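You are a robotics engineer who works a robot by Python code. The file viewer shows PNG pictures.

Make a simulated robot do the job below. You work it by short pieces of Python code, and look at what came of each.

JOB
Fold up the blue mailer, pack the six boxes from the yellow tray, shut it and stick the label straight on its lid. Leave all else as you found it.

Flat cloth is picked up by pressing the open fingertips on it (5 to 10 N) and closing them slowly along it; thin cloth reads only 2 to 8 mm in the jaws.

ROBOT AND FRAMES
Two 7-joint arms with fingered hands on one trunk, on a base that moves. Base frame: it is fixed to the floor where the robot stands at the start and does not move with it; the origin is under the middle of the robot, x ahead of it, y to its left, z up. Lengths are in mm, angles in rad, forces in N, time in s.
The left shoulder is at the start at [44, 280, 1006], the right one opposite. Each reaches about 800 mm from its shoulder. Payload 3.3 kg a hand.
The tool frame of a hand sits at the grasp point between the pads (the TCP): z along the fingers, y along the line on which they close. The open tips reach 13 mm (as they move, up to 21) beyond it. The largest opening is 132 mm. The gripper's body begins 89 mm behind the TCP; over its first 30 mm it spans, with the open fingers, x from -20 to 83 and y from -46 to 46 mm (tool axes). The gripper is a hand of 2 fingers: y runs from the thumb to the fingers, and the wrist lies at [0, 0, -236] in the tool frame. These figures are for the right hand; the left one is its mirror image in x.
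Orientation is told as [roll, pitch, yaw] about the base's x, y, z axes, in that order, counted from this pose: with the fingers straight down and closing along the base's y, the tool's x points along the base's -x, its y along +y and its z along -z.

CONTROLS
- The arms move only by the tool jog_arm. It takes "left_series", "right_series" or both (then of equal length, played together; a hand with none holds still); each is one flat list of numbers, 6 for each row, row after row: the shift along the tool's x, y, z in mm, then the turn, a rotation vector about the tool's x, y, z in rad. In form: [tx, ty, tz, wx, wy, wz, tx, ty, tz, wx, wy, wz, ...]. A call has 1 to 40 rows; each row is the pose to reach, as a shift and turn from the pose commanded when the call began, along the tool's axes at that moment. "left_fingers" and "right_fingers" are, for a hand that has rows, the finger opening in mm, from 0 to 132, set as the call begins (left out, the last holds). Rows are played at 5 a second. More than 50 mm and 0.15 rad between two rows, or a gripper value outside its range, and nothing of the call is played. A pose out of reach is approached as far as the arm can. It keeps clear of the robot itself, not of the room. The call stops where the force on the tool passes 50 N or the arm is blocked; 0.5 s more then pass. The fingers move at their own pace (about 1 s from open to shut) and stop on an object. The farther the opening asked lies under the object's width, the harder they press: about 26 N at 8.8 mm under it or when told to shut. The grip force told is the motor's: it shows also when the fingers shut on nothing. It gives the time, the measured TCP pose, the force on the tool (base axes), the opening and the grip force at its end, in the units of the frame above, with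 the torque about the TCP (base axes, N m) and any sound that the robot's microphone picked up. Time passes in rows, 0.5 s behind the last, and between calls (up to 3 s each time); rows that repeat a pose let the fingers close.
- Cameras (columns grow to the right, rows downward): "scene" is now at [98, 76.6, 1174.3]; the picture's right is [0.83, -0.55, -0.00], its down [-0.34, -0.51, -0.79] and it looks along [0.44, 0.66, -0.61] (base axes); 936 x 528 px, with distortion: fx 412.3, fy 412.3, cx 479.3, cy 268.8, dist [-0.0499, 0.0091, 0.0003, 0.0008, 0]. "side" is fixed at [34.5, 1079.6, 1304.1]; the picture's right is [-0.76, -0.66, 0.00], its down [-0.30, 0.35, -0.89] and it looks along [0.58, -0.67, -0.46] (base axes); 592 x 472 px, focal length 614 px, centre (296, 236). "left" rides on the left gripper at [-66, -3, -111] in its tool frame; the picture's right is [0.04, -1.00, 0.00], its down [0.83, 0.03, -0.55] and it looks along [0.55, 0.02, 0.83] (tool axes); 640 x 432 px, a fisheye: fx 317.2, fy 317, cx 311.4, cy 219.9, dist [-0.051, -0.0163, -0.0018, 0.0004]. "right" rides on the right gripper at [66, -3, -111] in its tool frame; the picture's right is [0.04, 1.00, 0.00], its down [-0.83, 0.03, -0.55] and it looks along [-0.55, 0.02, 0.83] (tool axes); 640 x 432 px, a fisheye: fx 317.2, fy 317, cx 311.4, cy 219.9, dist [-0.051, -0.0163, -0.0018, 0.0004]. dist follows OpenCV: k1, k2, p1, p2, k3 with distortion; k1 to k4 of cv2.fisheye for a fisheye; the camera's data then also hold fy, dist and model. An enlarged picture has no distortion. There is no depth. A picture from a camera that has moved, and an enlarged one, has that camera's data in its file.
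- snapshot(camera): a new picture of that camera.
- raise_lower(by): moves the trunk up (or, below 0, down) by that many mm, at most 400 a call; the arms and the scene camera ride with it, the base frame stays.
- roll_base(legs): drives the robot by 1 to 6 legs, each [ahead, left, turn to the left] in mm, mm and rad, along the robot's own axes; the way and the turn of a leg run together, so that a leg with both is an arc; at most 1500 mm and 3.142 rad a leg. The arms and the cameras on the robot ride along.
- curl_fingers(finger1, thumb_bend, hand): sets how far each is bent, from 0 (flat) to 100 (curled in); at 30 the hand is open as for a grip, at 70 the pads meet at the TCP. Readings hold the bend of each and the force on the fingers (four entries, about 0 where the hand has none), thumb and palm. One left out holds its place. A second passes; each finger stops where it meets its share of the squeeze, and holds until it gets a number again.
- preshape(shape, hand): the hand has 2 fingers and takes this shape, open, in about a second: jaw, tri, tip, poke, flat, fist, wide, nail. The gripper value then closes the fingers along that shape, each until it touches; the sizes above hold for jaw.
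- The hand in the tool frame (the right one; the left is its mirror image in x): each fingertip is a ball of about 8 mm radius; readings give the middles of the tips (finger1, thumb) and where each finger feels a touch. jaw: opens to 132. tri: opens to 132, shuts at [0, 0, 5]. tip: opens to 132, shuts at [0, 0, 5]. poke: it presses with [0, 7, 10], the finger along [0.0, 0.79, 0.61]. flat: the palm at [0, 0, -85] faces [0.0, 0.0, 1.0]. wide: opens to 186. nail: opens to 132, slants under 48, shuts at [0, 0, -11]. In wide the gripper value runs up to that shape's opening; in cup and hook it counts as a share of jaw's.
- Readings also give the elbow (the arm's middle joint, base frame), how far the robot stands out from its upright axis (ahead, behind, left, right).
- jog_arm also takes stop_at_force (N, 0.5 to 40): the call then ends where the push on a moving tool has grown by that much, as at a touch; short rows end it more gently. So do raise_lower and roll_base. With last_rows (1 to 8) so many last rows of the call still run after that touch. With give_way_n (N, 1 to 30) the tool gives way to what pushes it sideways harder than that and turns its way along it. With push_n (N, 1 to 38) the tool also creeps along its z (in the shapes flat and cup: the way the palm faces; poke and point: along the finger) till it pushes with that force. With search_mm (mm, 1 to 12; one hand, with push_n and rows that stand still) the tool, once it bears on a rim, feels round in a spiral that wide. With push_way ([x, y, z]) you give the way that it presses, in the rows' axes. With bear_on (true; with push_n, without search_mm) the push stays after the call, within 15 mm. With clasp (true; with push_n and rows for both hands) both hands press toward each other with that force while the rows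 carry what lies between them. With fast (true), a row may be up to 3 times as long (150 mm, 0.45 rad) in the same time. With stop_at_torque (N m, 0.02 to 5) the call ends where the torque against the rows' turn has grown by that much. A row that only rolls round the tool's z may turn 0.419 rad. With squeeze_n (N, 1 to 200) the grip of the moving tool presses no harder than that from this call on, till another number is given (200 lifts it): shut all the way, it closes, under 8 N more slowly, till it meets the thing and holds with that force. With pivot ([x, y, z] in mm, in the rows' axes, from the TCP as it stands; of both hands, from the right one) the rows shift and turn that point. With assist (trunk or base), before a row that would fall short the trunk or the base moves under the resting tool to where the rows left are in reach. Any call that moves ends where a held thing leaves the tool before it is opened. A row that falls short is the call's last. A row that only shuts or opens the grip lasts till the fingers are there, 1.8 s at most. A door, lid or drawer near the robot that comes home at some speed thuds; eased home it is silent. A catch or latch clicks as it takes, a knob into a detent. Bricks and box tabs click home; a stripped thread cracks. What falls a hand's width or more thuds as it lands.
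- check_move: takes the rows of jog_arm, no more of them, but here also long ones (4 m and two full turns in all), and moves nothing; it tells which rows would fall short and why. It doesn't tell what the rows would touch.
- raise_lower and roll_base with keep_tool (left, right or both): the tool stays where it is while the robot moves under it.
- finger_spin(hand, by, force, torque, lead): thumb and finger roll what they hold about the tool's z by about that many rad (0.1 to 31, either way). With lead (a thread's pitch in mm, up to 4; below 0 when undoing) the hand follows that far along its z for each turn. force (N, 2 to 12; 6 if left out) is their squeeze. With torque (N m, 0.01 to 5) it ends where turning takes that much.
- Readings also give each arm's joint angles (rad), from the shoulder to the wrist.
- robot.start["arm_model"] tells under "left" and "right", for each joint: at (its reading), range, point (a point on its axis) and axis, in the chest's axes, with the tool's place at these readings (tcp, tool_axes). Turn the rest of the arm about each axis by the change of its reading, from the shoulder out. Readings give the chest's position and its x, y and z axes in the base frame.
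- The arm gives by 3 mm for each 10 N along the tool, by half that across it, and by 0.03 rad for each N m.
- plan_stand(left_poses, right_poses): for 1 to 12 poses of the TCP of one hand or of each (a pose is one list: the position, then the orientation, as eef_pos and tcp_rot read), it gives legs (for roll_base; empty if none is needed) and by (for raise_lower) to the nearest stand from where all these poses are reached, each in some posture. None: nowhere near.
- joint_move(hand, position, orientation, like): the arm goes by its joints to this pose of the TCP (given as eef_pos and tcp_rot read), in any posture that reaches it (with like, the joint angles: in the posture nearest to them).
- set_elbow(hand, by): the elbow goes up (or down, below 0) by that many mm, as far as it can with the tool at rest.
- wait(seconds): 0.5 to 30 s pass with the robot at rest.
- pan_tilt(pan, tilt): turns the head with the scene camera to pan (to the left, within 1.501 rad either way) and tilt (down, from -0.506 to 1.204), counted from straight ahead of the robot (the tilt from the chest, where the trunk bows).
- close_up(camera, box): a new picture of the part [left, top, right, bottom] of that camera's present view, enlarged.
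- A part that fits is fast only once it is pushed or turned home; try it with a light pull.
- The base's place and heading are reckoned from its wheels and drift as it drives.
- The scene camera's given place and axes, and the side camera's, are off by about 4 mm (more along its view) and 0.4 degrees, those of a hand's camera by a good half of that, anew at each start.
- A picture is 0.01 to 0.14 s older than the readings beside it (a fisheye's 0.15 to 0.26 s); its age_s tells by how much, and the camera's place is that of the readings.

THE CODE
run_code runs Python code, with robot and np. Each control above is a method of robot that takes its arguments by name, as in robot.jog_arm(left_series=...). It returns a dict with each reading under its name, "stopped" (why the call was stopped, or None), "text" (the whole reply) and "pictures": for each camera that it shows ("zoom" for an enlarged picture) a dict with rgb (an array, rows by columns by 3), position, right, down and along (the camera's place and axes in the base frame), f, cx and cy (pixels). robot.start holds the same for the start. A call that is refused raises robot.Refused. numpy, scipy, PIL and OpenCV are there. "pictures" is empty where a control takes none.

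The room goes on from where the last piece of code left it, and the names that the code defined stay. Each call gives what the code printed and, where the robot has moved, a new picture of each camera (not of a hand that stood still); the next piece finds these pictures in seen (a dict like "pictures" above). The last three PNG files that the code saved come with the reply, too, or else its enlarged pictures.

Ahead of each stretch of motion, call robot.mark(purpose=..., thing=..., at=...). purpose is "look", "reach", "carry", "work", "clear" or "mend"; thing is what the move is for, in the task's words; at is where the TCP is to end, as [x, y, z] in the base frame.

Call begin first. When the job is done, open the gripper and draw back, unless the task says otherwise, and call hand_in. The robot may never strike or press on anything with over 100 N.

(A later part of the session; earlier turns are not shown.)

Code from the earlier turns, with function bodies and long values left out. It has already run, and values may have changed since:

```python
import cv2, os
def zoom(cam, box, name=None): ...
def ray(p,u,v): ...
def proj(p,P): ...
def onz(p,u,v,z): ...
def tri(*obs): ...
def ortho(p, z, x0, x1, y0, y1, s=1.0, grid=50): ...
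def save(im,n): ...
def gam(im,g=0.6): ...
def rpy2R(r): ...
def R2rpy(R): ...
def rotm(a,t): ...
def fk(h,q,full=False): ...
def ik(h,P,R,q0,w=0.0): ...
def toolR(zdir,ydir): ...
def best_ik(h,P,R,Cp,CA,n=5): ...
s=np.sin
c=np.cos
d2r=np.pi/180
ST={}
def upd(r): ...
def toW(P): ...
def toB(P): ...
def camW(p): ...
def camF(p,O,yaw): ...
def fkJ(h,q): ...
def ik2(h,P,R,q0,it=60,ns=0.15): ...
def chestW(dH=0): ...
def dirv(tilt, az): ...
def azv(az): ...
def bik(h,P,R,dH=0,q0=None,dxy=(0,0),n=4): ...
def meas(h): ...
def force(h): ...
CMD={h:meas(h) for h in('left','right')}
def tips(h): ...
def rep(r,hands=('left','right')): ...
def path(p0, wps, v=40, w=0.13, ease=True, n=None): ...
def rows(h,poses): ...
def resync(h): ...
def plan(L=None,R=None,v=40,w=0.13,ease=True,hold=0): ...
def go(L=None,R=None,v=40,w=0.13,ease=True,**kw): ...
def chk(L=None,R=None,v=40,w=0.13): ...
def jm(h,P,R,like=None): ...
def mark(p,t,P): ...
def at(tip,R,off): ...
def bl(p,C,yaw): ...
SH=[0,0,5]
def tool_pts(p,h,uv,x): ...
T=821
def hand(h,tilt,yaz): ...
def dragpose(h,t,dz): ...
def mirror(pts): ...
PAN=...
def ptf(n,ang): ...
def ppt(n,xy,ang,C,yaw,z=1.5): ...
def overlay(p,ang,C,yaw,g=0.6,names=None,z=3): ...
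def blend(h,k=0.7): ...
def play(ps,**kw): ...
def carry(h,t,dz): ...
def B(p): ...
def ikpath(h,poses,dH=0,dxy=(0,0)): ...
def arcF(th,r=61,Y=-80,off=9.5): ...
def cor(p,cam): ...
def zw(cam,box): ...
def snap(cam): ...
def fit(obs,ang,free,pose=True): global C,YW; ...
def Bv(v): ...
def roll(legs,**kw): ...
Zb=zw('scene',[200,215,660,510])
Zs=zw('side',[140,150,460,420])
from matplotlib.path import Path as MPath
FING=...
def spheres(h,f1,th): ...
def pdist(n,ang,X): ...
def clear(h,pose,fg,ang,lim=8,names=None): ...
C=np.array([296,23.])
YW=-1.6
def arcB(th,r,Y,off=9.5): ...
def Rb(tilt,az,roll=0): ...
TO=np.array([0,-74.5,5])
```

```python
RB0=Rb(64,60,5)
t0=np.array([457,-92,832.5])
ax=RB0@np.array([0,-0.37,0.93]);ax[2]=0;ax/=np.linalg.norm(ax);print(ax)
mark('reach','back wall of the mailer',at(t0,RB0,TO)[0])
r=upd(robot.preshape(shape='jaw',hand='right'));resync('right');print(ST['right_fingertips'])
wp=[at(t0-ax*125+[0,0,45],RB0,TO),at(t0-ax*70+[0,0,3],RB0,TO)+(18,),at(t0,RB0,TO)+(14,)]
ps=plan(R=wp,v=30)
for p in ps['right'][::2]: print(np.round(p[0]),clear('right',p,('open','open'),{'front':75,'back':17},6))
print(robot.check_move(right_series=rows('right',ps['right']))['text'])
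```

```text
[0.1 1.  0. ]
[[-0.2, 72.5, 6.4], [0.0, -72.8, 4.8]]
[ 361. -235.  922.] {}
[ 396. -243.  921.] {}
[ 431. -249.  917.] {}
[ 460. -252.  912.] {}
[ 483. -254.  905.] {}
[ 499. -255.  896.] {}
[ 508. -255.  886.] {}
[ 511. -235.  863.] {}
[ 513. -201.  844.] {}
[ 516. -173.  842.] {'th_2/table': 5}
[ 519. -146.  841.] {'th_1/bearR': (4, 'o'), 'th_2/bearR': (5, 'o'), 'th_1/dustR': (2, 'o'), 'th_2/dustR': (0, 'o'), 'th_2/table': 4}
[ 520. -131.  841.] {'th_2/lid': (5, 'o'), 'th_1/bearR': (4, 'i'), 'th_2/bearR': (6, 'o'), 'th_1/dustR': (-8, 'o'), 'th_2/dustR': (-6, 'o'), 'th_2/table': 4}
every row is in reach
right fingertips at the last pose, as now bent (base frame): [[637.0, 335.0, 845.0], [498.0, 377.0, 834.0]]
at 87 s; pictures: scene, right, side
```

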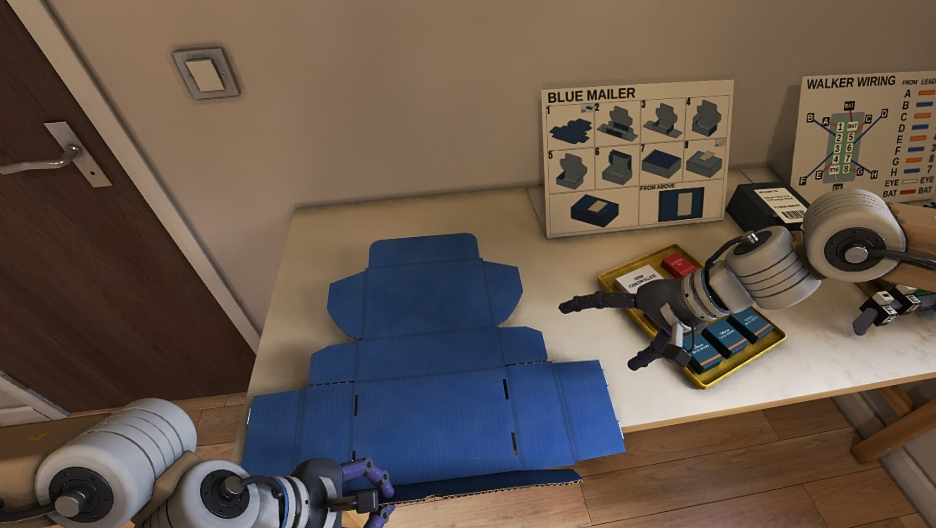

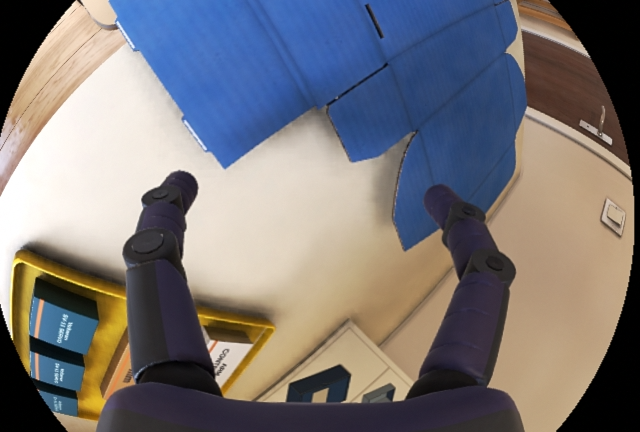

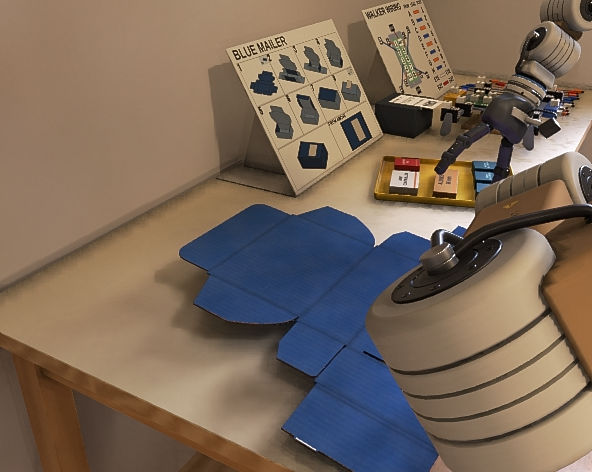

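```python
r=play(ps)
Zb=zw('scene',[400,240,700,430]);save(gam(Zb['rgb']),'a.png')
```

```text
t 92.4 stopped: None
  l P [195.2  88.  862.9] dcmd [-0.8  0.6  0.8] 0.006 F [-0.4 -0.1  3. ] M [0.02, -0.07, -0.05] w 0.1 g 16.1 ff [17.6, 0.0, 0.0, 0.0, 16.3, 0.1] tips [[204.0, 85.8, 860.1], [190.4, 86.0, 857.7]] q [0.96, 0.69, -1.6, 2.31, -0.88, -0.8, 2.67]
  r P [ 521.6 -131.7  842.6] dcmd [ 1.2 -1.2  2.1] 0.002 F [-0.3 -0.9 -0.2] M [-0.02, -0.01, 0.02] w 130.5 g 0.1 ff [0.0, 0.1, 0.1, 0.0, 0.7, 0.0] tips [[589.1, -162.2, 846.1], [457.7, -92.6, 834.6]] q [0.94, 0.3, -1.2, 0.49, -0.52, 0.6, 2.05]
  > left_touch: [[0.9, 2.8, 6.0], [-0.2, -0.9, 2.9]]
  > right_touch: [-, [5.4, -71.1, -22.1]]
  > right joints allow a turn about the tool's z of: [1.047, -6.283]
at 92 s; pictures: scene, right, side, a.png
```

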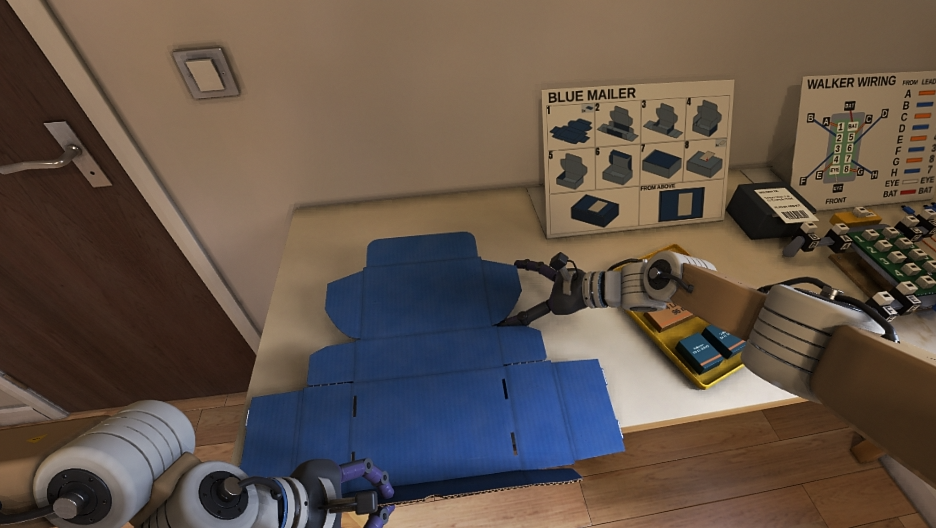

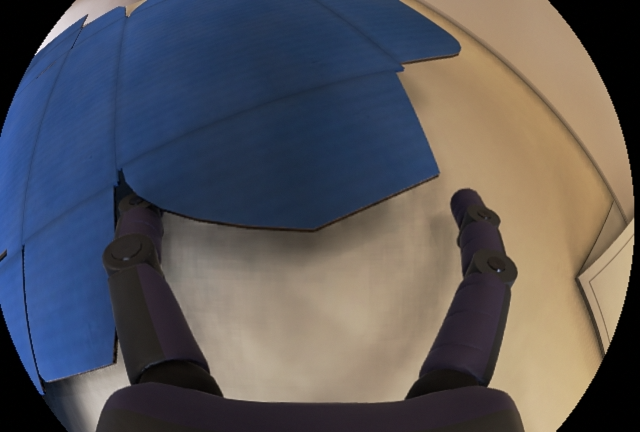

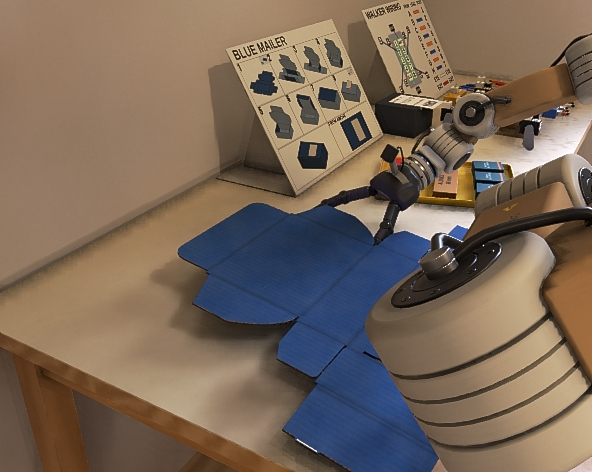

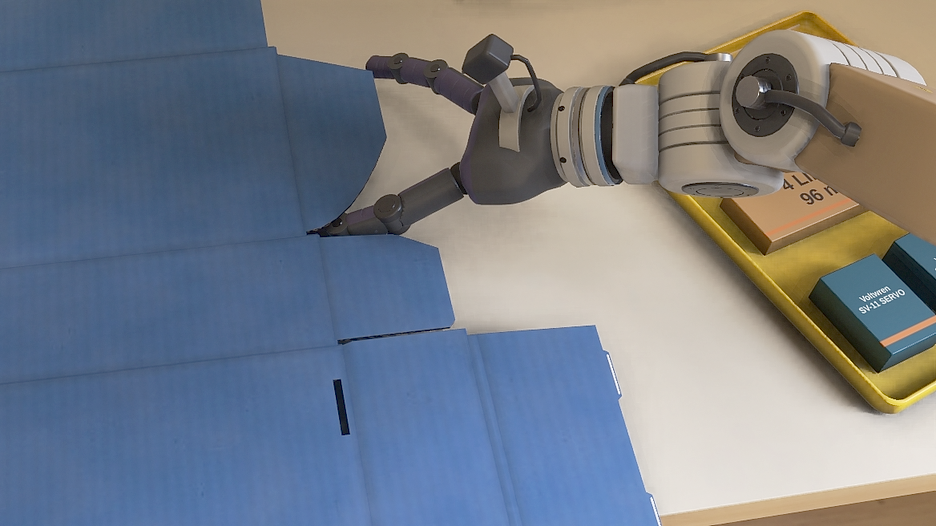

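```python
P,R=meas('left');CMD['left']=(CMD['left'][0],CMD['left'][1])
P,R=CMD['left']
mark('clear','front wall of the mailer',P+[10,0,60])
go(L=[(P+[8,0,7],R)],v=4,quiet=True)
RH=hand('left',30,-2);ph=B([17,15,13.5])
mark('reach','base of the mailer',ph)
P,R=CMD['left']
ps=plan(L=[(P+[3,8,18],R,8),(P+[12,14,55],R,20),at(ph+[-30,15,85],RH,SH),at(ph+[0,3,35],RH,SH),at(ph+[0,0,4],RH,SH)+(10,)],v=28)
ps['left']=[CMD['left']]*2+ps['left']
r=play(ps,lf=36)
```

```text
t 98.4 stopped: None
  l P [315.   40.2 843.8] dcmd [1.5 0.1 1. ] 0.005 F [1.  0.4 5.5] M [0.0, -0.11, 0.0] w 36.2 g 0.0 ff [5.1, 0.0, 0.1, 0.0, 0.0, 0.1] tips [[341.1, 36.8, 839.5], [288.0, 38.5, 839.4]] q [1.17, 0.39, -1.58, 1.53, -0.92, -0.09, 2.52]
  r P [ 521.9 -132.4  840.2] dcmd [ 1.8 -0.2 -1.4] 0.004 F [-0.4  0.5 -3.2] M [-0.03, -0.19, 0.01] w 131.1 g 0.2 ff [0.0, 0.1, 0.0, 0.0, 2.8, 0.1] tips [[589.3, -162.9, 844.0], [459.5, -93.8, 831.6]] q [0.93, 0.32, -1.22, 0.53, -0.49, 0.59, 2.07]
  > left_touch: [[4.7, 24.4, 13.3], -]
  > right_touch: [-, [6.2, -69.2, -14.3]]
  > left joints allow a turn about the tool's z of: [5.934, -0.698]
at 98 s; pictures: scene, left, side
```

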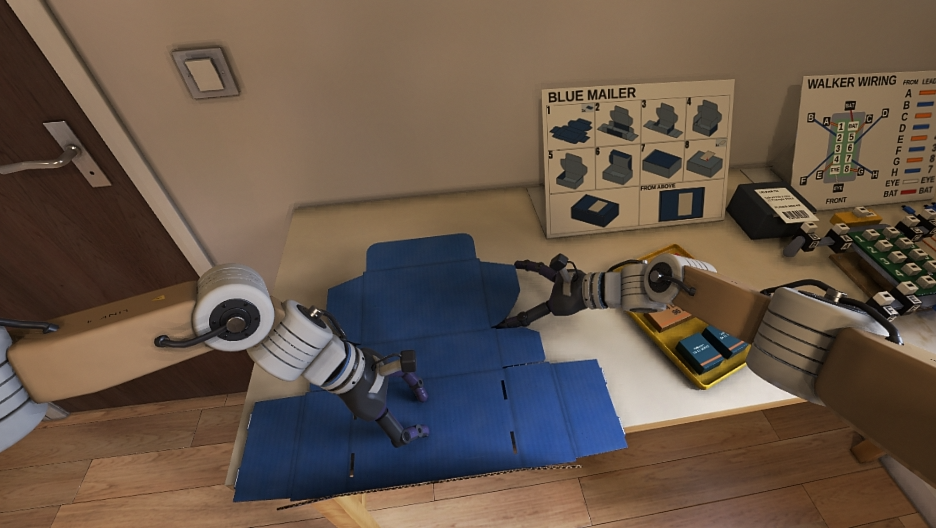

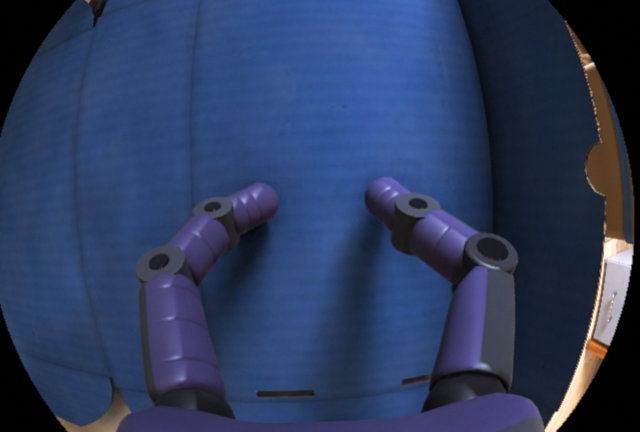

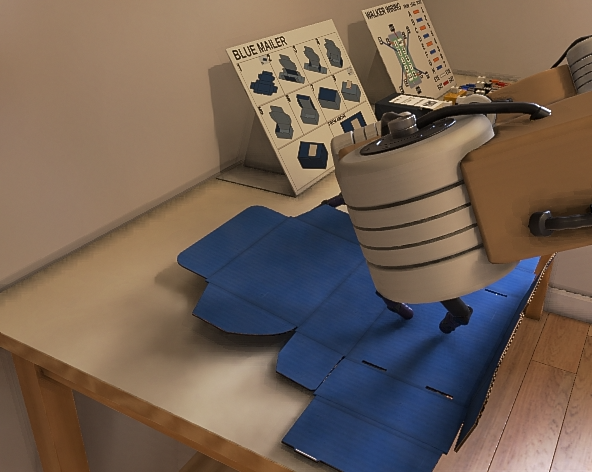

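```python
def bear(h,N,n=4,d=(0,0,-1)):
    P,R=CMD[h]
    return play({h:[(P+np.array(d)*2,R)]*n},push_n=N,bear_on=True,push_way=[float(x) for x in R.T@np.array(d,float)])
mark('work','base of the mailer',ph)
r=bear('left',22)
Zb=zw('scene',[200,215,660,510]);save(overlay(Zb,{'front':72,'back':14},C,YW,names=['base','front','inL','inR','lid']),'a.png')
```

```text
t 99.7 stopped: None
  l P [316.5  41.  838.1] dcmd [0.  2.  5.8] 0.000 F [-0.2  3.2 21.2] M [-0.01, -0.01, 0.04] w 37.1 g 0.1 ff [11.8, 0.2, 0.0, 0.0, 9.3, 0.1] tips [[342.6, 37.7, 833.8], [290.1, 40.3, 835.0]] q [1.16, 0.39, -1.58, 1.5, -0.91, -0.08, 2.5]
  r P [ 522.1 -132.4  840.5] dcmd [ 0.2  0.2 -0.3] 0.005 F [ 0.8 -1.  -5.6] M [-0.14, -0.31, 0.03] w 130.4 g 0.0 ff [0.0, 0.0, 0.0, 0.0, 6.8, 0.0] tips [[589.5, -162.9, 844.7], [459.7, -94.0, 831.5]] q [0.93, 0.31, -1.22, 0.52, -0.48, 0.59, 2.07]
  > left_touch: [[5.6, 25.1, 13.4], [5.4, -29.3, 13.7]]
  > right_touch: [-, [6.0, -70.3, -11.0]]
  > left joints allow a turn about the tool's z of: [5.934, -0.698]
at 100 s; pictures: scene, left, side, a.png
```

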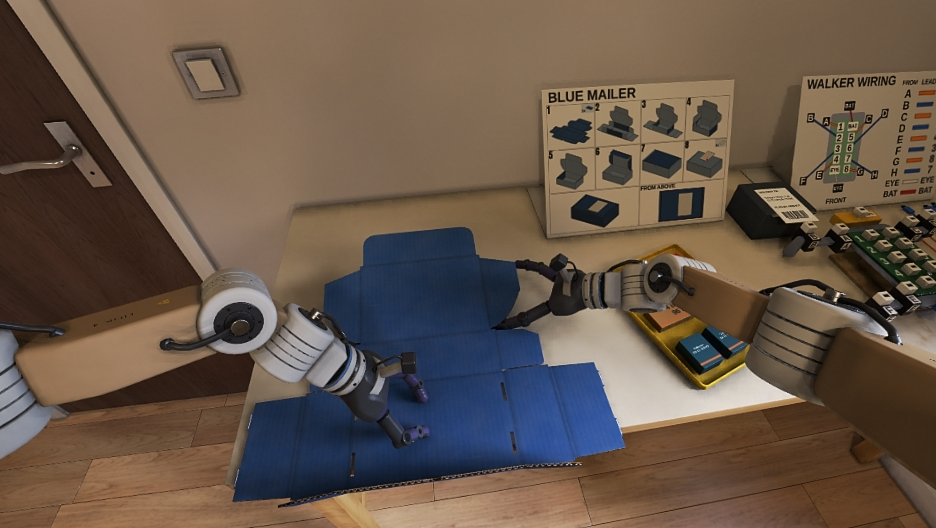

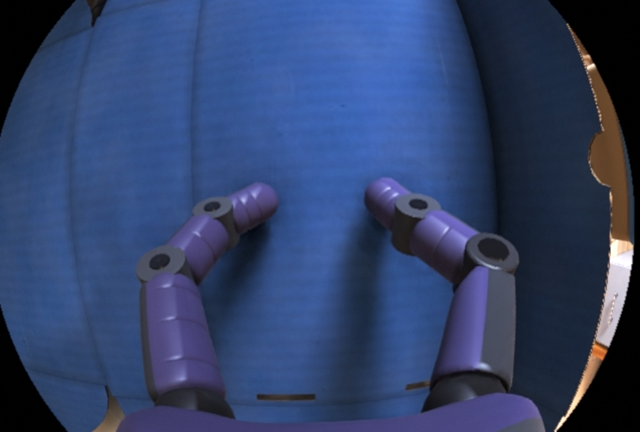

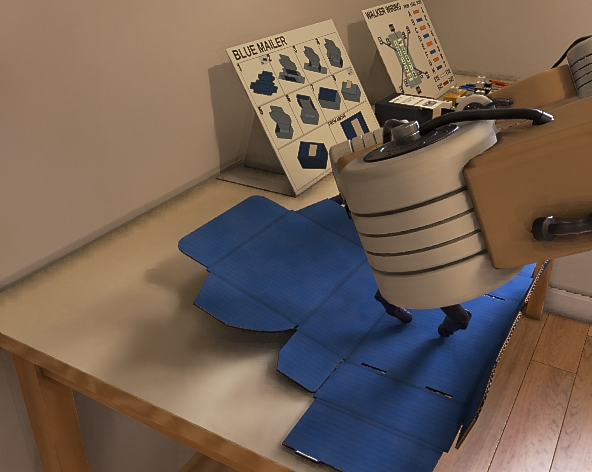

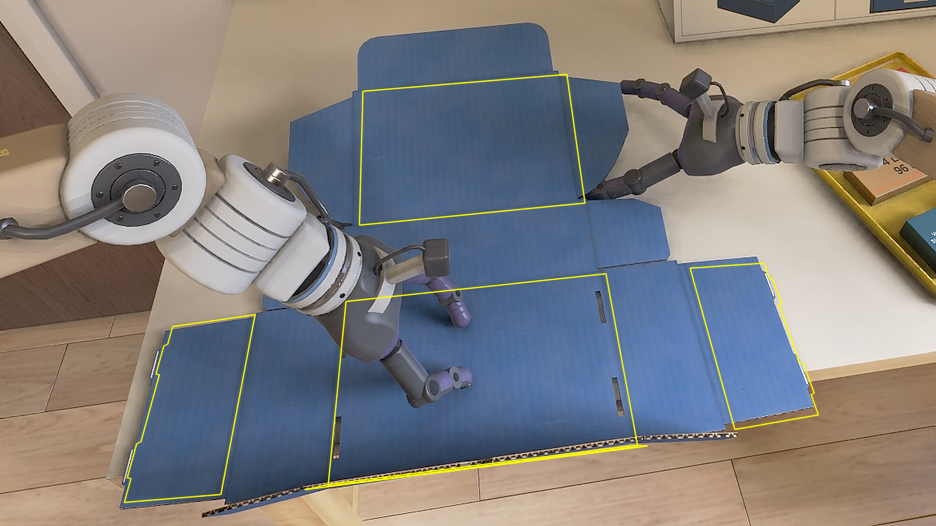

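```python
ANG=fit([(Zb,'inL',(70.5,271.5,3),(166,331)),(Zb,'inL',(-70.5,271.5,3),(121,505)),(Zb,'inR',(70.5,-271.5,3),(756,258)),(Zb,'inR',(-70.5,-271.5,3),(812,407)),(Zb,'base',(40.5,-114.3,3),(600,306)),(Zb,'base',(-40.5,-114.3,3),(617,397)),(Zb,'base',(-40.5,114.3,3),(337,437)),(Zb,'bearR',(132,-189.5,3),(660,207)),(Zb,'dustL',(271,173.5,3),(291,121)),(Zb,'front',(-149.5,11),(459,467))],{'front':72,'back':15},['back','lid','front'])
def toBl(P): return (np.array(P)-np.array([C[0],C[1],T]))@rotm([0,0,1],YW*d2r)
print(toBl(tips('right')[1]))
wp=[at(arcB(th,r_,Y),Rb(tl,az,5),TO) for th,r_,Y,tl,az in[(24,87,-114,64,61),(40,86,-112,63,65),(60,85,-110,61,73),(84,84,-108,58,83)]]
ps=plan(R=wp,v=9)
print(robot.check_move(right_series=rows('right',ps['right']))['text'],len(ps['right']))
print(clear('left',meas('left'),('half','half'),{'front':72,'back':88,'lid':10},25))
```

```text
C [297.6  26.6] yaw -0.6 {'back': np.float64(17.2), 'lid': np.float64(-4.4), 'front': np.float64(73.4)} res [0.9 1.6 0.5 0.2 0.8 0.4 1.2 0.1 0.2 0.9]
[ 163.4 -118.8   10.5]
every row is in reach
right fingertips at the last pose, as now bent (base frame): [[577.0, 392.0, 916.0], [431.0, 377.0, 907.0]] 14
{'f1_1/base': (19, 'i'), 'f1_2/base': (2, 'i'), 'th_1/base': (19, 'i'), 'th_2/base': (2, 'i'), 'f1_0/back': (-6, 'i'), 'f1_1/back': (-4, 'i'), 'f1_2/back': (1, 'i'), 'body/back': (25, 'i'), 'f1_0/lid': (1, 'i'), 'f1_1/lid': (7, 'i'), 'body/lid': (2, 'i'), 'flange/lid': (0, 'i'), 'wrist/lid': (-12, 'i'), 'flange/tuck': (16, 'i'), 'wrist/tuck': (-7, 'i'), 'body/dustL': (19, 'i'), 'flange/dustL': (0, 'i'), 'wrist/dustL': (-14, 'i'), 'f1_2/table': 5}
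at 100 s; pictures: scene, side
```

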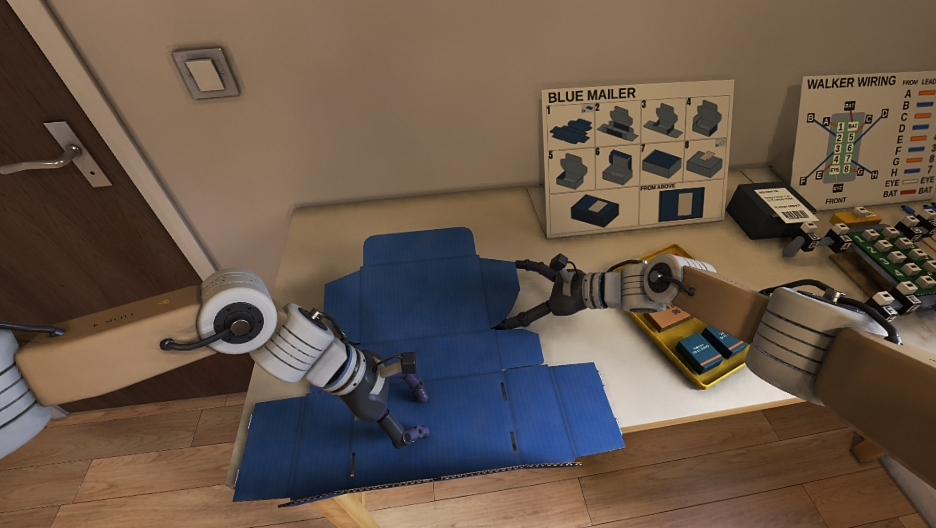

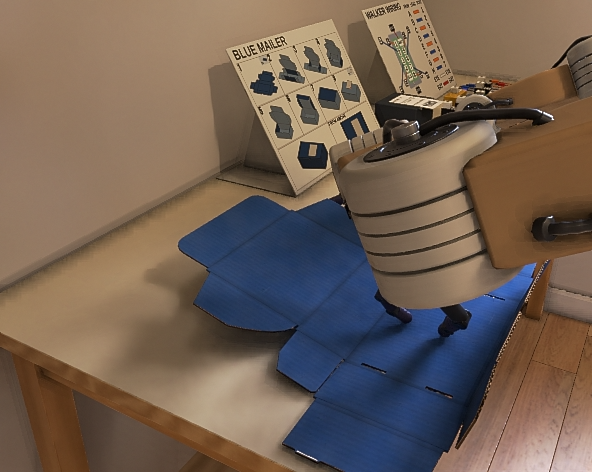

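```python
wp=[at(arcB(th,r_,Y),Rb(tl,az,5),TO) for th,r_,Y,tl,az in[(24,87,-116,64,61),(40,86,-114,63,66),(58,85,-112,61,73),(75,84,-110,59,80)]]
mark('work','back wall of the mailer',wp[-1][0])
r=go(R=wp,v=8,hold=2)
Zb=zw('scene',[200,180,660,510]);save(overlay(Zb,{'front':73,'back':77},C,YW,names=['base','front','inL','inR','lid','back']),'a.png')
```

```text
t 103.4 stopped: None
  l P [316.6  40.9 838.5] dcmd [0.2 1.9 6.2] 0.004 F [ 0.7  3.7 21. ] M [-0.01, 0.02, -0.06] w 34.8 g 0.0 ff [11.1, 0.1, 0.1, 0.0, 9.7, 0.0] tips [[341.1, 37.3, 834.0], [289.4, 39.5, 834.0]] q [1.16, 0.39, -1.58, 1.5, -0.91, -0.08, 2.49]
  r P [474.2 -96.1 909.5] dcmd [-3.   2.3  0.2] 0.012 F [ 2.7 -0.4 -0.8] M [0.02, -0.05, 0.06] w 129.7 g 0.0 ff [0.0, 0.0, 0.0, 0.0, 2.7, 0.0] tips [[548.1, -101.1, 911.5], [403.9, -82.7, 901.7]] q [1.16, 0.36, -1.38, 0.69, -0.81, 0.66, 2.02]
  > left_touch: [[4.6, 23.4, 14.1], [4.9, -30.5, 13.8]]
  > right_touch: [-, [1.7, -78.0, -18.6]]
  > right joints allow a turn about the tool's z of: [1.222, -6.283]
at 104 s; pictures: scene, right, side, a.png
```

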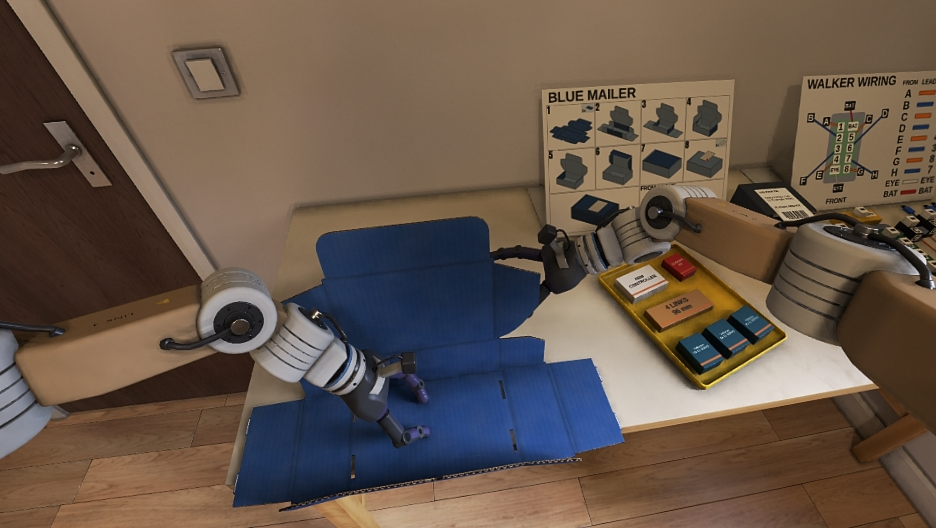

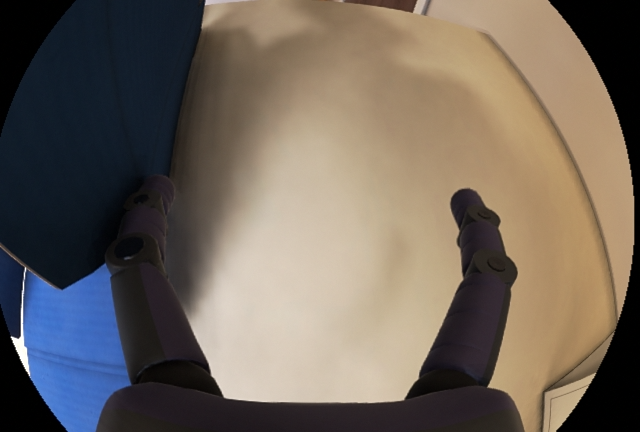

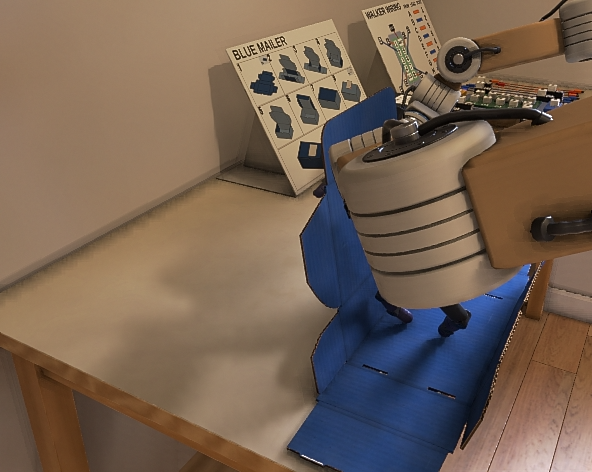

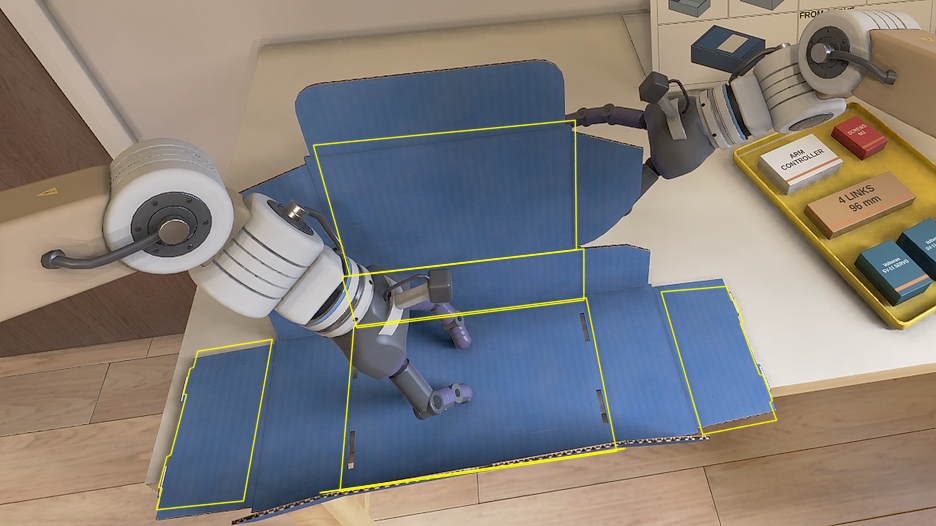

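```python
YW=0.4;C=np.array([296.5,26.6])
wp=[at(arcB(th,r_,Y),Rb(tl,az,5),TO) for th,r_,Y,tl,az in[(56,85,-112,61,73),(36,86,-113,62,68)]]
mark('work','back wall of the mailer',wp[-1][0])
go(R=wp,v=18,quiet=True)
resync('left');P,R=meas('left');CMD['left']=(CMD['left'][0],R)
RH2=hand('left',24,0);ph=B([17,228,13.2])
mark('reach','left side flap of the mailer',ph)
go(L=[(P+[0,8,14],R,10),at(B([17,130,45]),RH,SH),at(ph+[0,-8,20],RH2,SH),at(ph+[0,0,2],RH2,SH)+(10,)],v=30,lf=76,quiet=True)
mark('work','left side flap of the mailer',ph)
r=bear('left',25)
Zb=zw('scene',[200,200,660,520]);save(overlay(Zb,{'front':73,'back':40},C,YW,names=['base','front','inL','inR','lid','back']),'a.png')
```

```text
t 110.2 stopped: None
  l P [313.  257.5 837.2] dcmd [-0.2  2.   7.3] 0.000 F [-0.9  3.  26. ] M [0.02, -0.04, 0.05] w 72.9 g 1.4 ff [14.2, 0.0, 0.0, 0.0, 11.2, 0.0] tips [[356.9, 256.0, 833.8], [265.9, 256.1, 833.0]] q [1.19, 0.9, -1.6, 1.62, -0.98, 0.07, 2.23]
  r P [ 516.6 -112.8  873.9] dcmd [-1.8  0.5  0. ] 0.002 F [ 0.9 -0.4  0.2] M [0.01, -0.03, 0.03] w 130.7 g 0.0 ff [0.0, 0.0, 0.0, 0.0, 0.7, 0.0] tips [[587.8, -133.1, 876.2], [448.8, -84.3, 868.2]] q [1.09, 0.24, -1.4, 0.38, -0.6, 0.76, 2.1]
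  > left_touch: [[5.1, 44.4, 13.1], [5.0, -52.8, 12.2]]
  > right_touch: [-, [9.4, -68.4, -28.9]]
  > left joints allow a turn about the tool's z of: [5.411, -0.873]
at 110 s; pictures: scene, right, left, side, a.png
```

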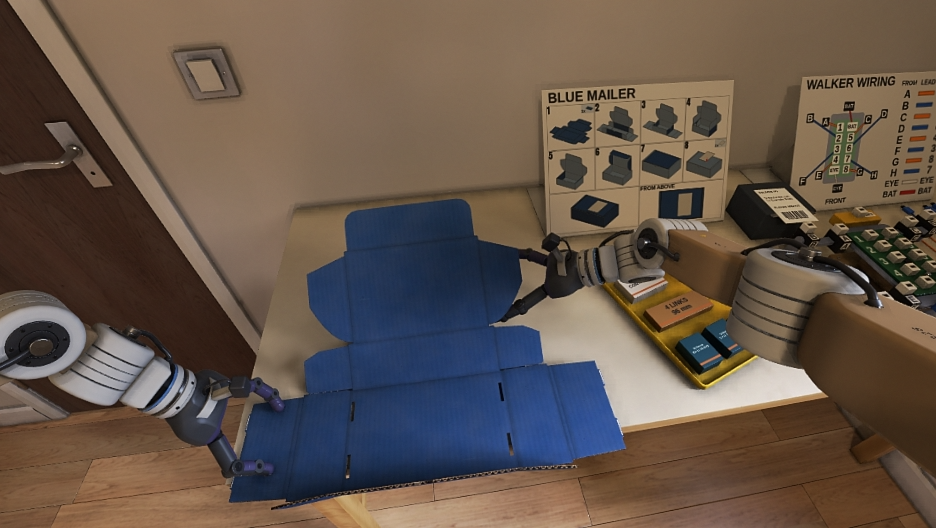

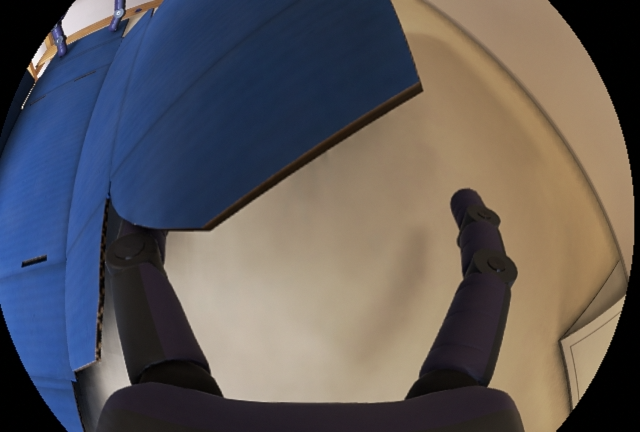

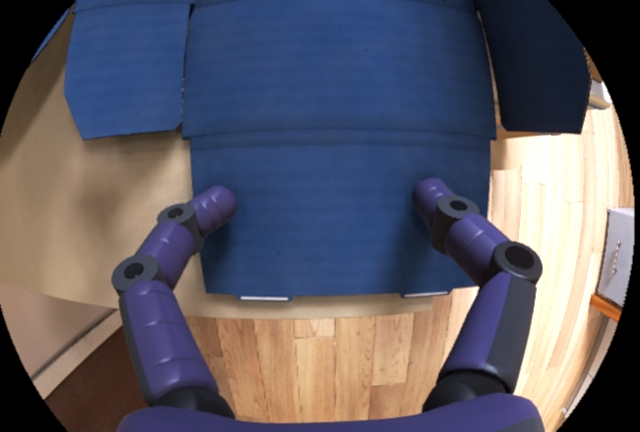

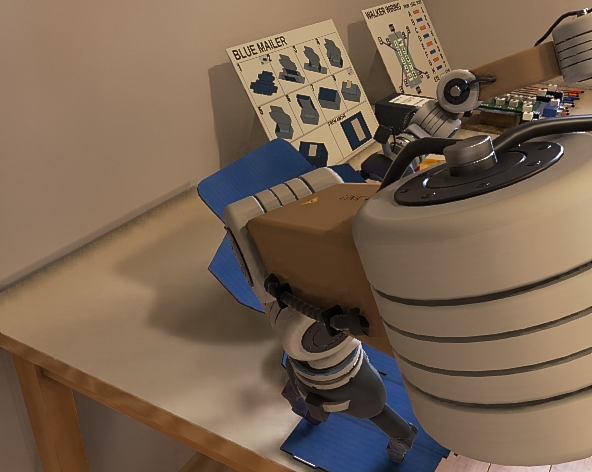

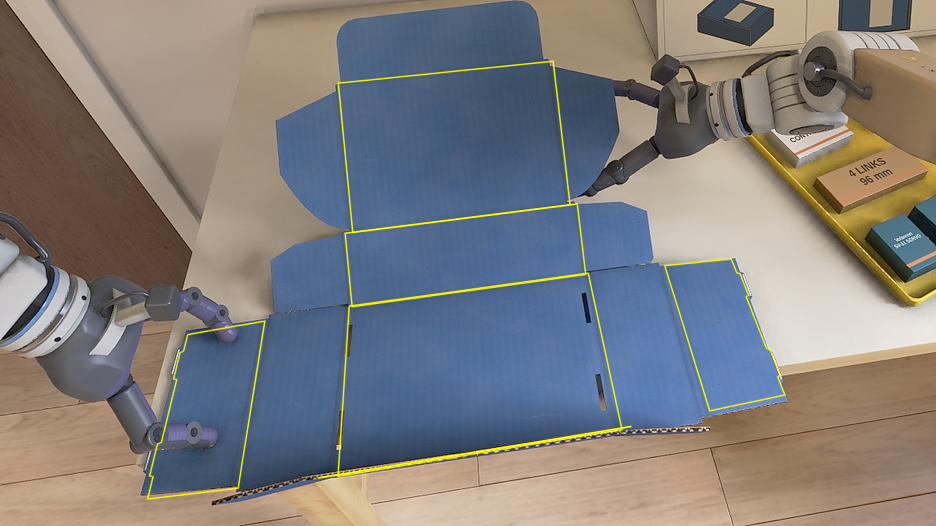

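```python
ANG=fit([(Zb,'inL',(70.5,271.5,3),(186,332)),(Zb,'inL',(-70.5,271.5,3),(141,495)),(Zb,'inR',(70.5,-271.5,3),(733,258)),(Zb,'inR',(-70.5,-271.5,3),(787,401)),(Zb,'base',(40.5,-114.3,3),(586,307)),(Zb,'base',(-40.5,-114.3,3),(601,392)),(Zb,'bearR',(132,-189.5,3),(647,211)),(Zb,'dustL',(271,173.5,3),(276,121))],{'front':73,'back':40},['back','lid'])
K=[(56,85,-112,61,73),(76,84,-108,59,81),(96,80,-102,56,87),(114,66,-94,53,90),(132,60,-90,50,90)]
wp=[at(arcB(th,r_,Y),Rb(tl,az,5),TO) for th,r_,Y,tl,az in K]
for k,p in zip(K,wp): print(k[0],clear('right',p,('open','open'),{'front':73,'back':k[0]},3),clear('left',meas('left'),('half','half'),{'front':73,'back':k[0]},20,names=['dustL','bearL','lid']))
ps=plan(R=wp,v=11)
print(robot.check_move(right_series=rows('right',ps['right']))['text'],len(ps['right']))
mark('work','back wall of the mailer',wp[-1][0])
r=play(ps,hold=2)
```

```text
C [296.2  28.2] yaw -0.3 {'back': np.float64(29.0), 'lid': np.float64(19.9)} res [0.9 2.8 4.1 3.5 1.9 3.1 3.6 1.7]
56 {'th_2/lid': (0, 'o'), 'th_0/dustR': (-3, 'i'), 'th_1/dustR': (-10, 'i'), 'th_2/dustR': (-8, 'o')} {'th_2/table': 3}
76 {'th_2/lid': (0, 'o'), 'th_0/dustR': (-4, 'o'), 'th_1/dustR': (-3, 'o'), 'th_2/dustR': (-1, 'o')} {'th_2/table': 3}
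96 {'th_2/back': (3, 'o'), 'th_2/lid': (0, 'o'), 'th_2/dustR': (2, 'o')} {'th_2/table': 3}
114 {'th_2/back': (0, 'o'), 'th_2/lid': (2, 'o')} {'cam/dustL': (19, 'i'), 'th_2/table': 3}
132 {'th_2/back': (0, 'o')} {'th_2/table': 3}
every row is in reach
right fingertips at the last pose, as now bent (base frame): [[520.0, 421.0, 883.0], [378.0, 387.0, 873.0]] 15
t 113.9 stopped: None
  l P [311.3 256.9 836.9] dcmd [-1.9  1.4  7. ] 0.017 F [-0.2 -1.2 22.8] M [-0.04, 0.09, -0.43] w 73.5 g 0.8 ff [11.8, 0.0, 0.0, 0.1, 11.6, 0.0] tips [[355.1, 254.7, 833.3], [264.1, 256.2, 833.0]] q [1.2, 0.89, -1.6, 1.61, -0.99, 0.08, 2.22]
  r P [414.  -60.7 884.3] dcmd [0.  1.  2.7] 0.001 F [ 1.8 -0.   3.1] M [0.01, 0.18, 0.02] w 130.7 g 0.1 ff [0.0, 0.1, 0.0, 0.0, 3.4, 0.1] tips [[487.6, -52.6, 885.8], [340.6, -60.8, 877.6]] q [1.15, 0.37, -1.41, 0.97, -0.89, 0.44, 2.04]
  > left_touch: [[5.4, 45.4, 13.1], [5.4, -53.4, 13.8]]
  > right_touch: [-, [-4.8, -80.1, 11.7]]
  > right joints allow a turn about the tool's z of: [1.745, -5.934]
at 114 s; pictures: scene, right, side
```

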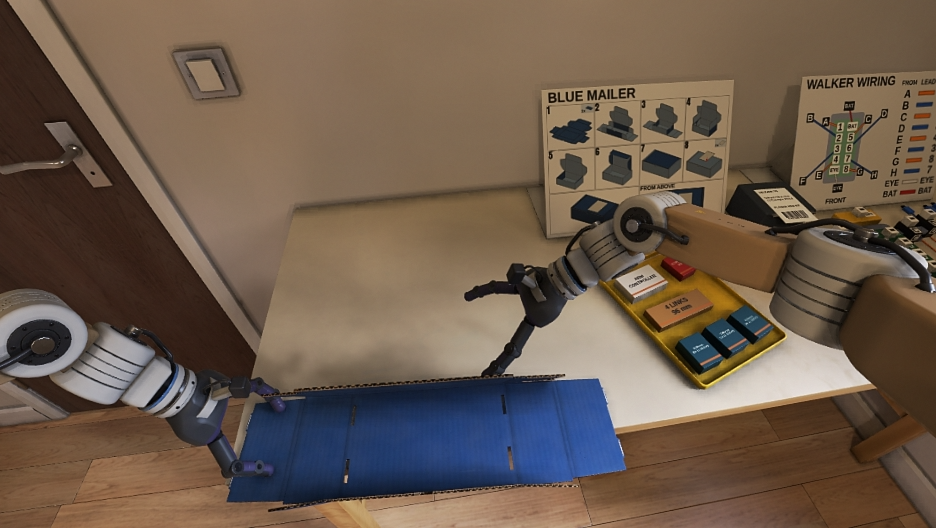

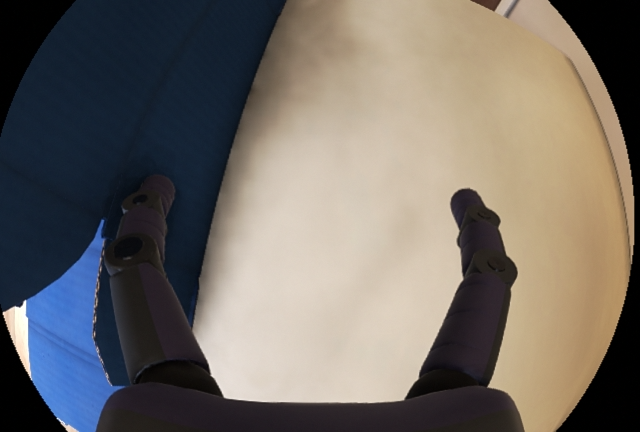

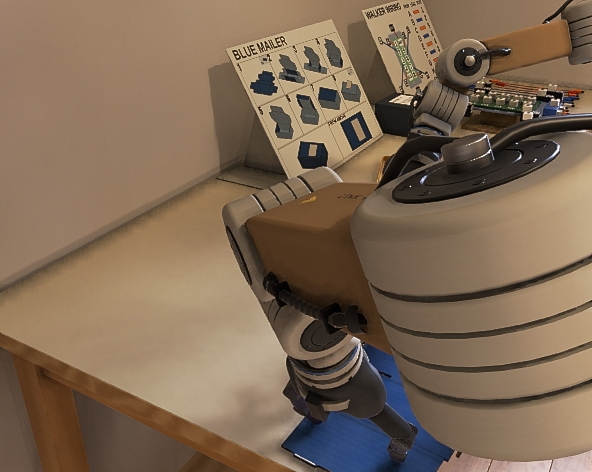

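```python
Zb=zw('scene',[215,340,645,528]);save(gam(Zb['rgb']),'a.png')
```

```text
at 114 s; pictures: a.png
```

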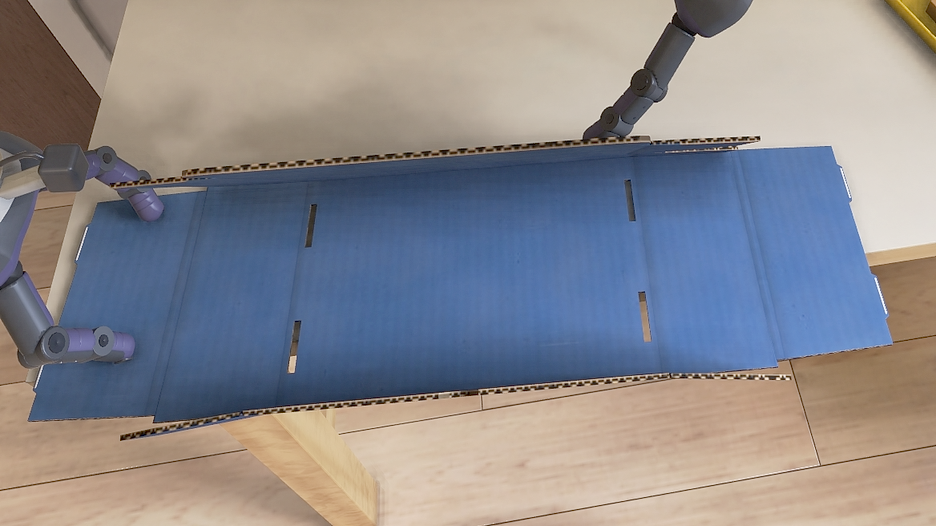

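```python
ANG=fit([(Zb,'inL',(70.5,271.5,3),(97,203)),(Zb,'inL',(-70.5,271.5,3),(29,420)),(Zb,'inR',(70.5,-271.5,3),(832,146)),(Zb,'inR',(-70.5,-271.5,3),(892,344)),(Zb,'base',(40.5,-114.3,3),(630,201)),(Zb,'base',(-40.5,-114.3,3),(645,316)),(Zb,'base',(40.5,114.3,3),(311,225)),(Zb,'base',(-40.5,114.3,3),(294,346)),(Zb,'tuck',(367,88),(225,169)),(Zb,'front',(-149.5,117.5),(243,413))],{'front':73,'back':120},['back','front'])
t=toBl(tips('right')[1]);print(t,np.hypot(t[0]-77,t[2]-1.5),np.degrees(np.arctan2(t[2]-1.5,t[0]-77)))
```

```text
C [282.  31.] yaw -3.7 {'back': np.float64(116.7), 'front': np.float64(74.7)} res [0.5 0.6 0.5 1.1 1.1 0.9 0.6 1.  5.2 1.3]
[ 64.3 -87.9  56.6] 56.539492781519684 103.01577432099353
at 114 s; pictures: none, as the robot has not moved
```

```python
R_=CMD['right'][1]
wp=[at(arcB(th,r_,-88,off=10),R_,TO) for th,r_ in[(122,55),(134,53),(148,51)]]
mark('work','back wall of the mailer',wp[-1][0])
r=go(R=wp,v=4,ease=False,stop_at_force=9)
Zb=zw('scene',[215,340,645,528]);save(gam(Zb['rgb']),'a.png')
t=toBl(tips('right')[1]);print(t,np.hypot(t[0]-77,t[2]-1.5),np.degrees(np.arctan2(t[2]-1.5,t[0]-77)))
```

```text
t 116.2 stopped: stopped in row 8 (right hand): the force on the tool changed by as much as was asked; the commanded pose now lies on the row's line, as far along as the tool got
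  l P [311.6 256.8 836.8] dcmd [0.3 0.9 6.1] 0.004 F [-0.9  0.1 25. ] M [0.01, 0.13, -0.48] w 73.1 g 1.0 ff [12.9, 0.0, 0.1, 0.0, 12.4, 0.1] tips [[355.4, 254.4, 833.2], [264.4, 256.2, 832.9]] q [1.2, 0.89, -1.6, 1.61, -0.99, 0.08, 2.21]
  r P [394.4 -57.7 875.4] dcmd [ 0.4 -0.1  0.6] 0.000 F [2.9 0.3 2.7] M [-0.01, 0.15, 0.02] w 130.1 g 0.0 ff [0.1, 0.0, 0.1, 0.0, 4.4, 0.0] tips [[468.0, -49.5, 876.3], [322.0, -58.1, 867.7]] q [1.09, 0.42, -1.37, 1.08, -0.88, 0.37, 2.05]
  > left_touch: [[5.0, 44.9, 13.4], [5.4, -54.0, 11.7]]
  > right_touch: [-, [-4.4, -78.8, 11.7]]
  > right joints allow a turn about the tool's z of: [1.571, -5.934]
  > stopped in row 8 (right hand): the force on the tool changed by as much as was asked; the commanded pose now lies on the row's line, as far along as the tool got
[ 45.6 -86.4  46.7] 55.08767467216703 124.77667258092579
at 116 s; pictures: scene, right, side, a.png
```

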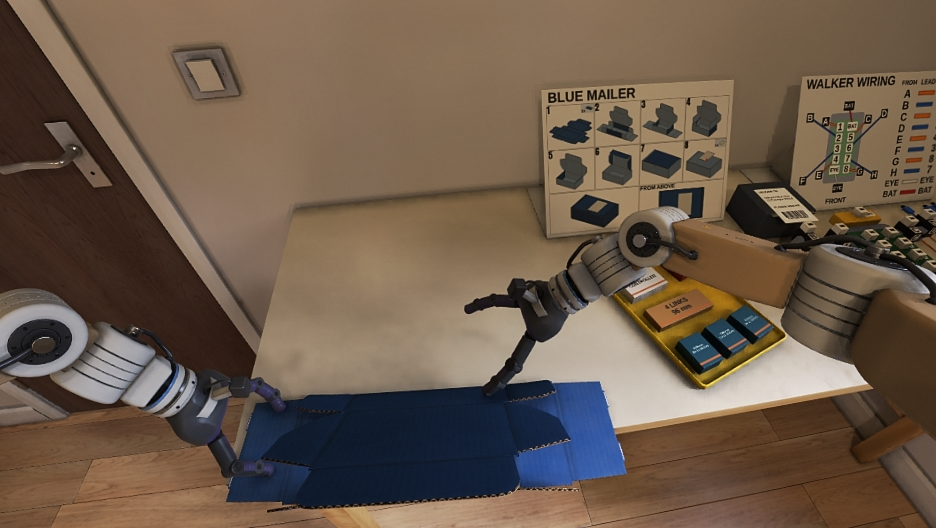

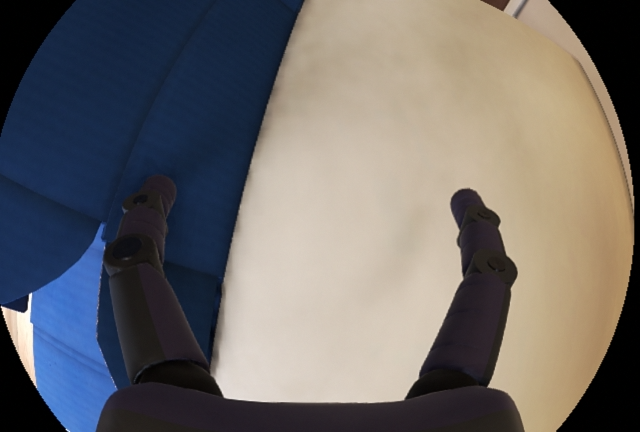

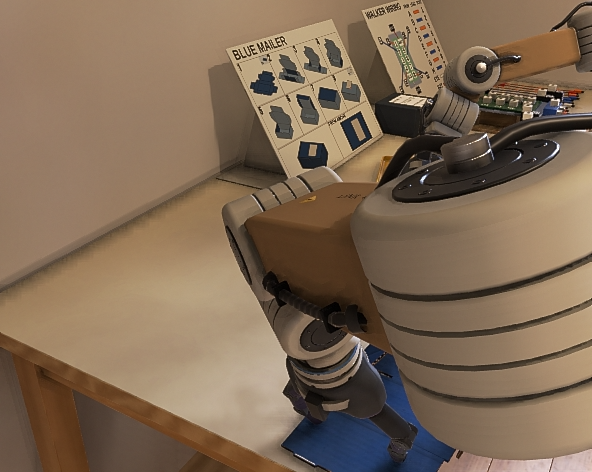

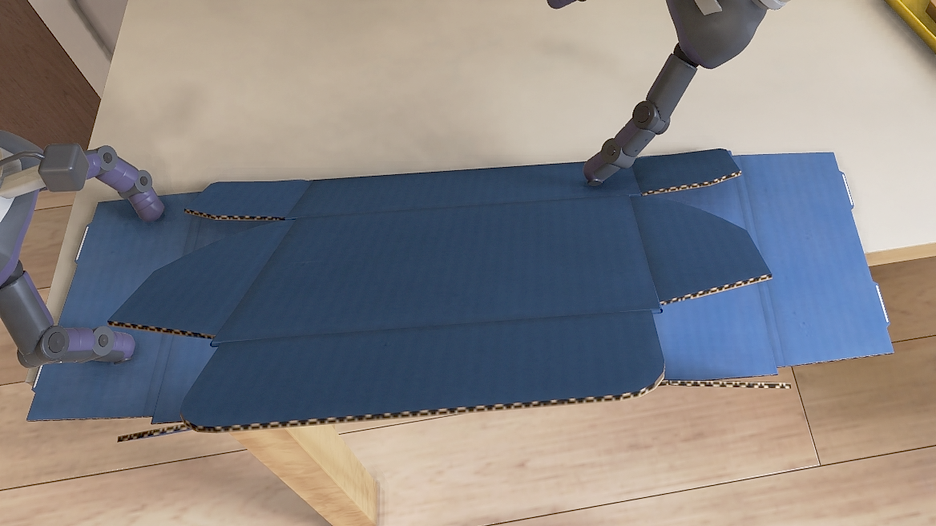

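```python
C=np.array([279.5,31.5]);YW=-4.4
wp=[at(arcB(th,r_,Y),Rb(tl,az,5),TO) for th,r_,Y,tl,az in[(118,57,-90,50,90),(98,58,-96,52,88),(78,57,-112,55,84),(58,54,-150,57,80)]]+[at(B([125,-215,45]),Rb(52,82,10),TO)]
mark('clear','back wall of the mailer',wp[-1][0])
r=go(R=wp,v=16)
Zb=zw('scene',[200,190,660,520]);save(gam(Zb['rgb']),'a.png')
```

```text
t 119.8 stopped: None
  l P [311.8 256.8 836.8] dcmd [0.1 1.4 6.9] 0.008 F [-2.2  0.4 25.1] M [0.02, 0.04, -0.31] w 73.0 g 0.6 ff [13.3, 0.0, 0.0, 0.0, 12.2, 0.0] tips [[355.6, 254.7, 833.2], [264.6, 255.9, 832.9]] q [1.2, 0.89, -1.6, 1.61, -0.99, 0.08, 2.22]
  r P [ 461.6 -200.5  877.2] dcmd [ 0.7 -1.8 -2.1] 0.014 F [ 0.  -0.3  0.5] M [0.01, -0.02, -0.01] w 130.7 g 0.0 ff [0.1, 0.0, 0.0, 0.0, 0.1, 0.0] tips [[535.3, -199.1, 885.0], [388.6, -194.9, 862.8]] q [1.22, 0.45, -1.63, 0.56, -0.83, 0.86, 1.82]
  > left_touch: [[4.6, 45.3, 13.0], [4.9, -53.7, 13.1]]
  > right joints allow a turn about the tool's z of: [1.222, -6.109]
at 120 s; pictures: scene, right, side, a.png
```

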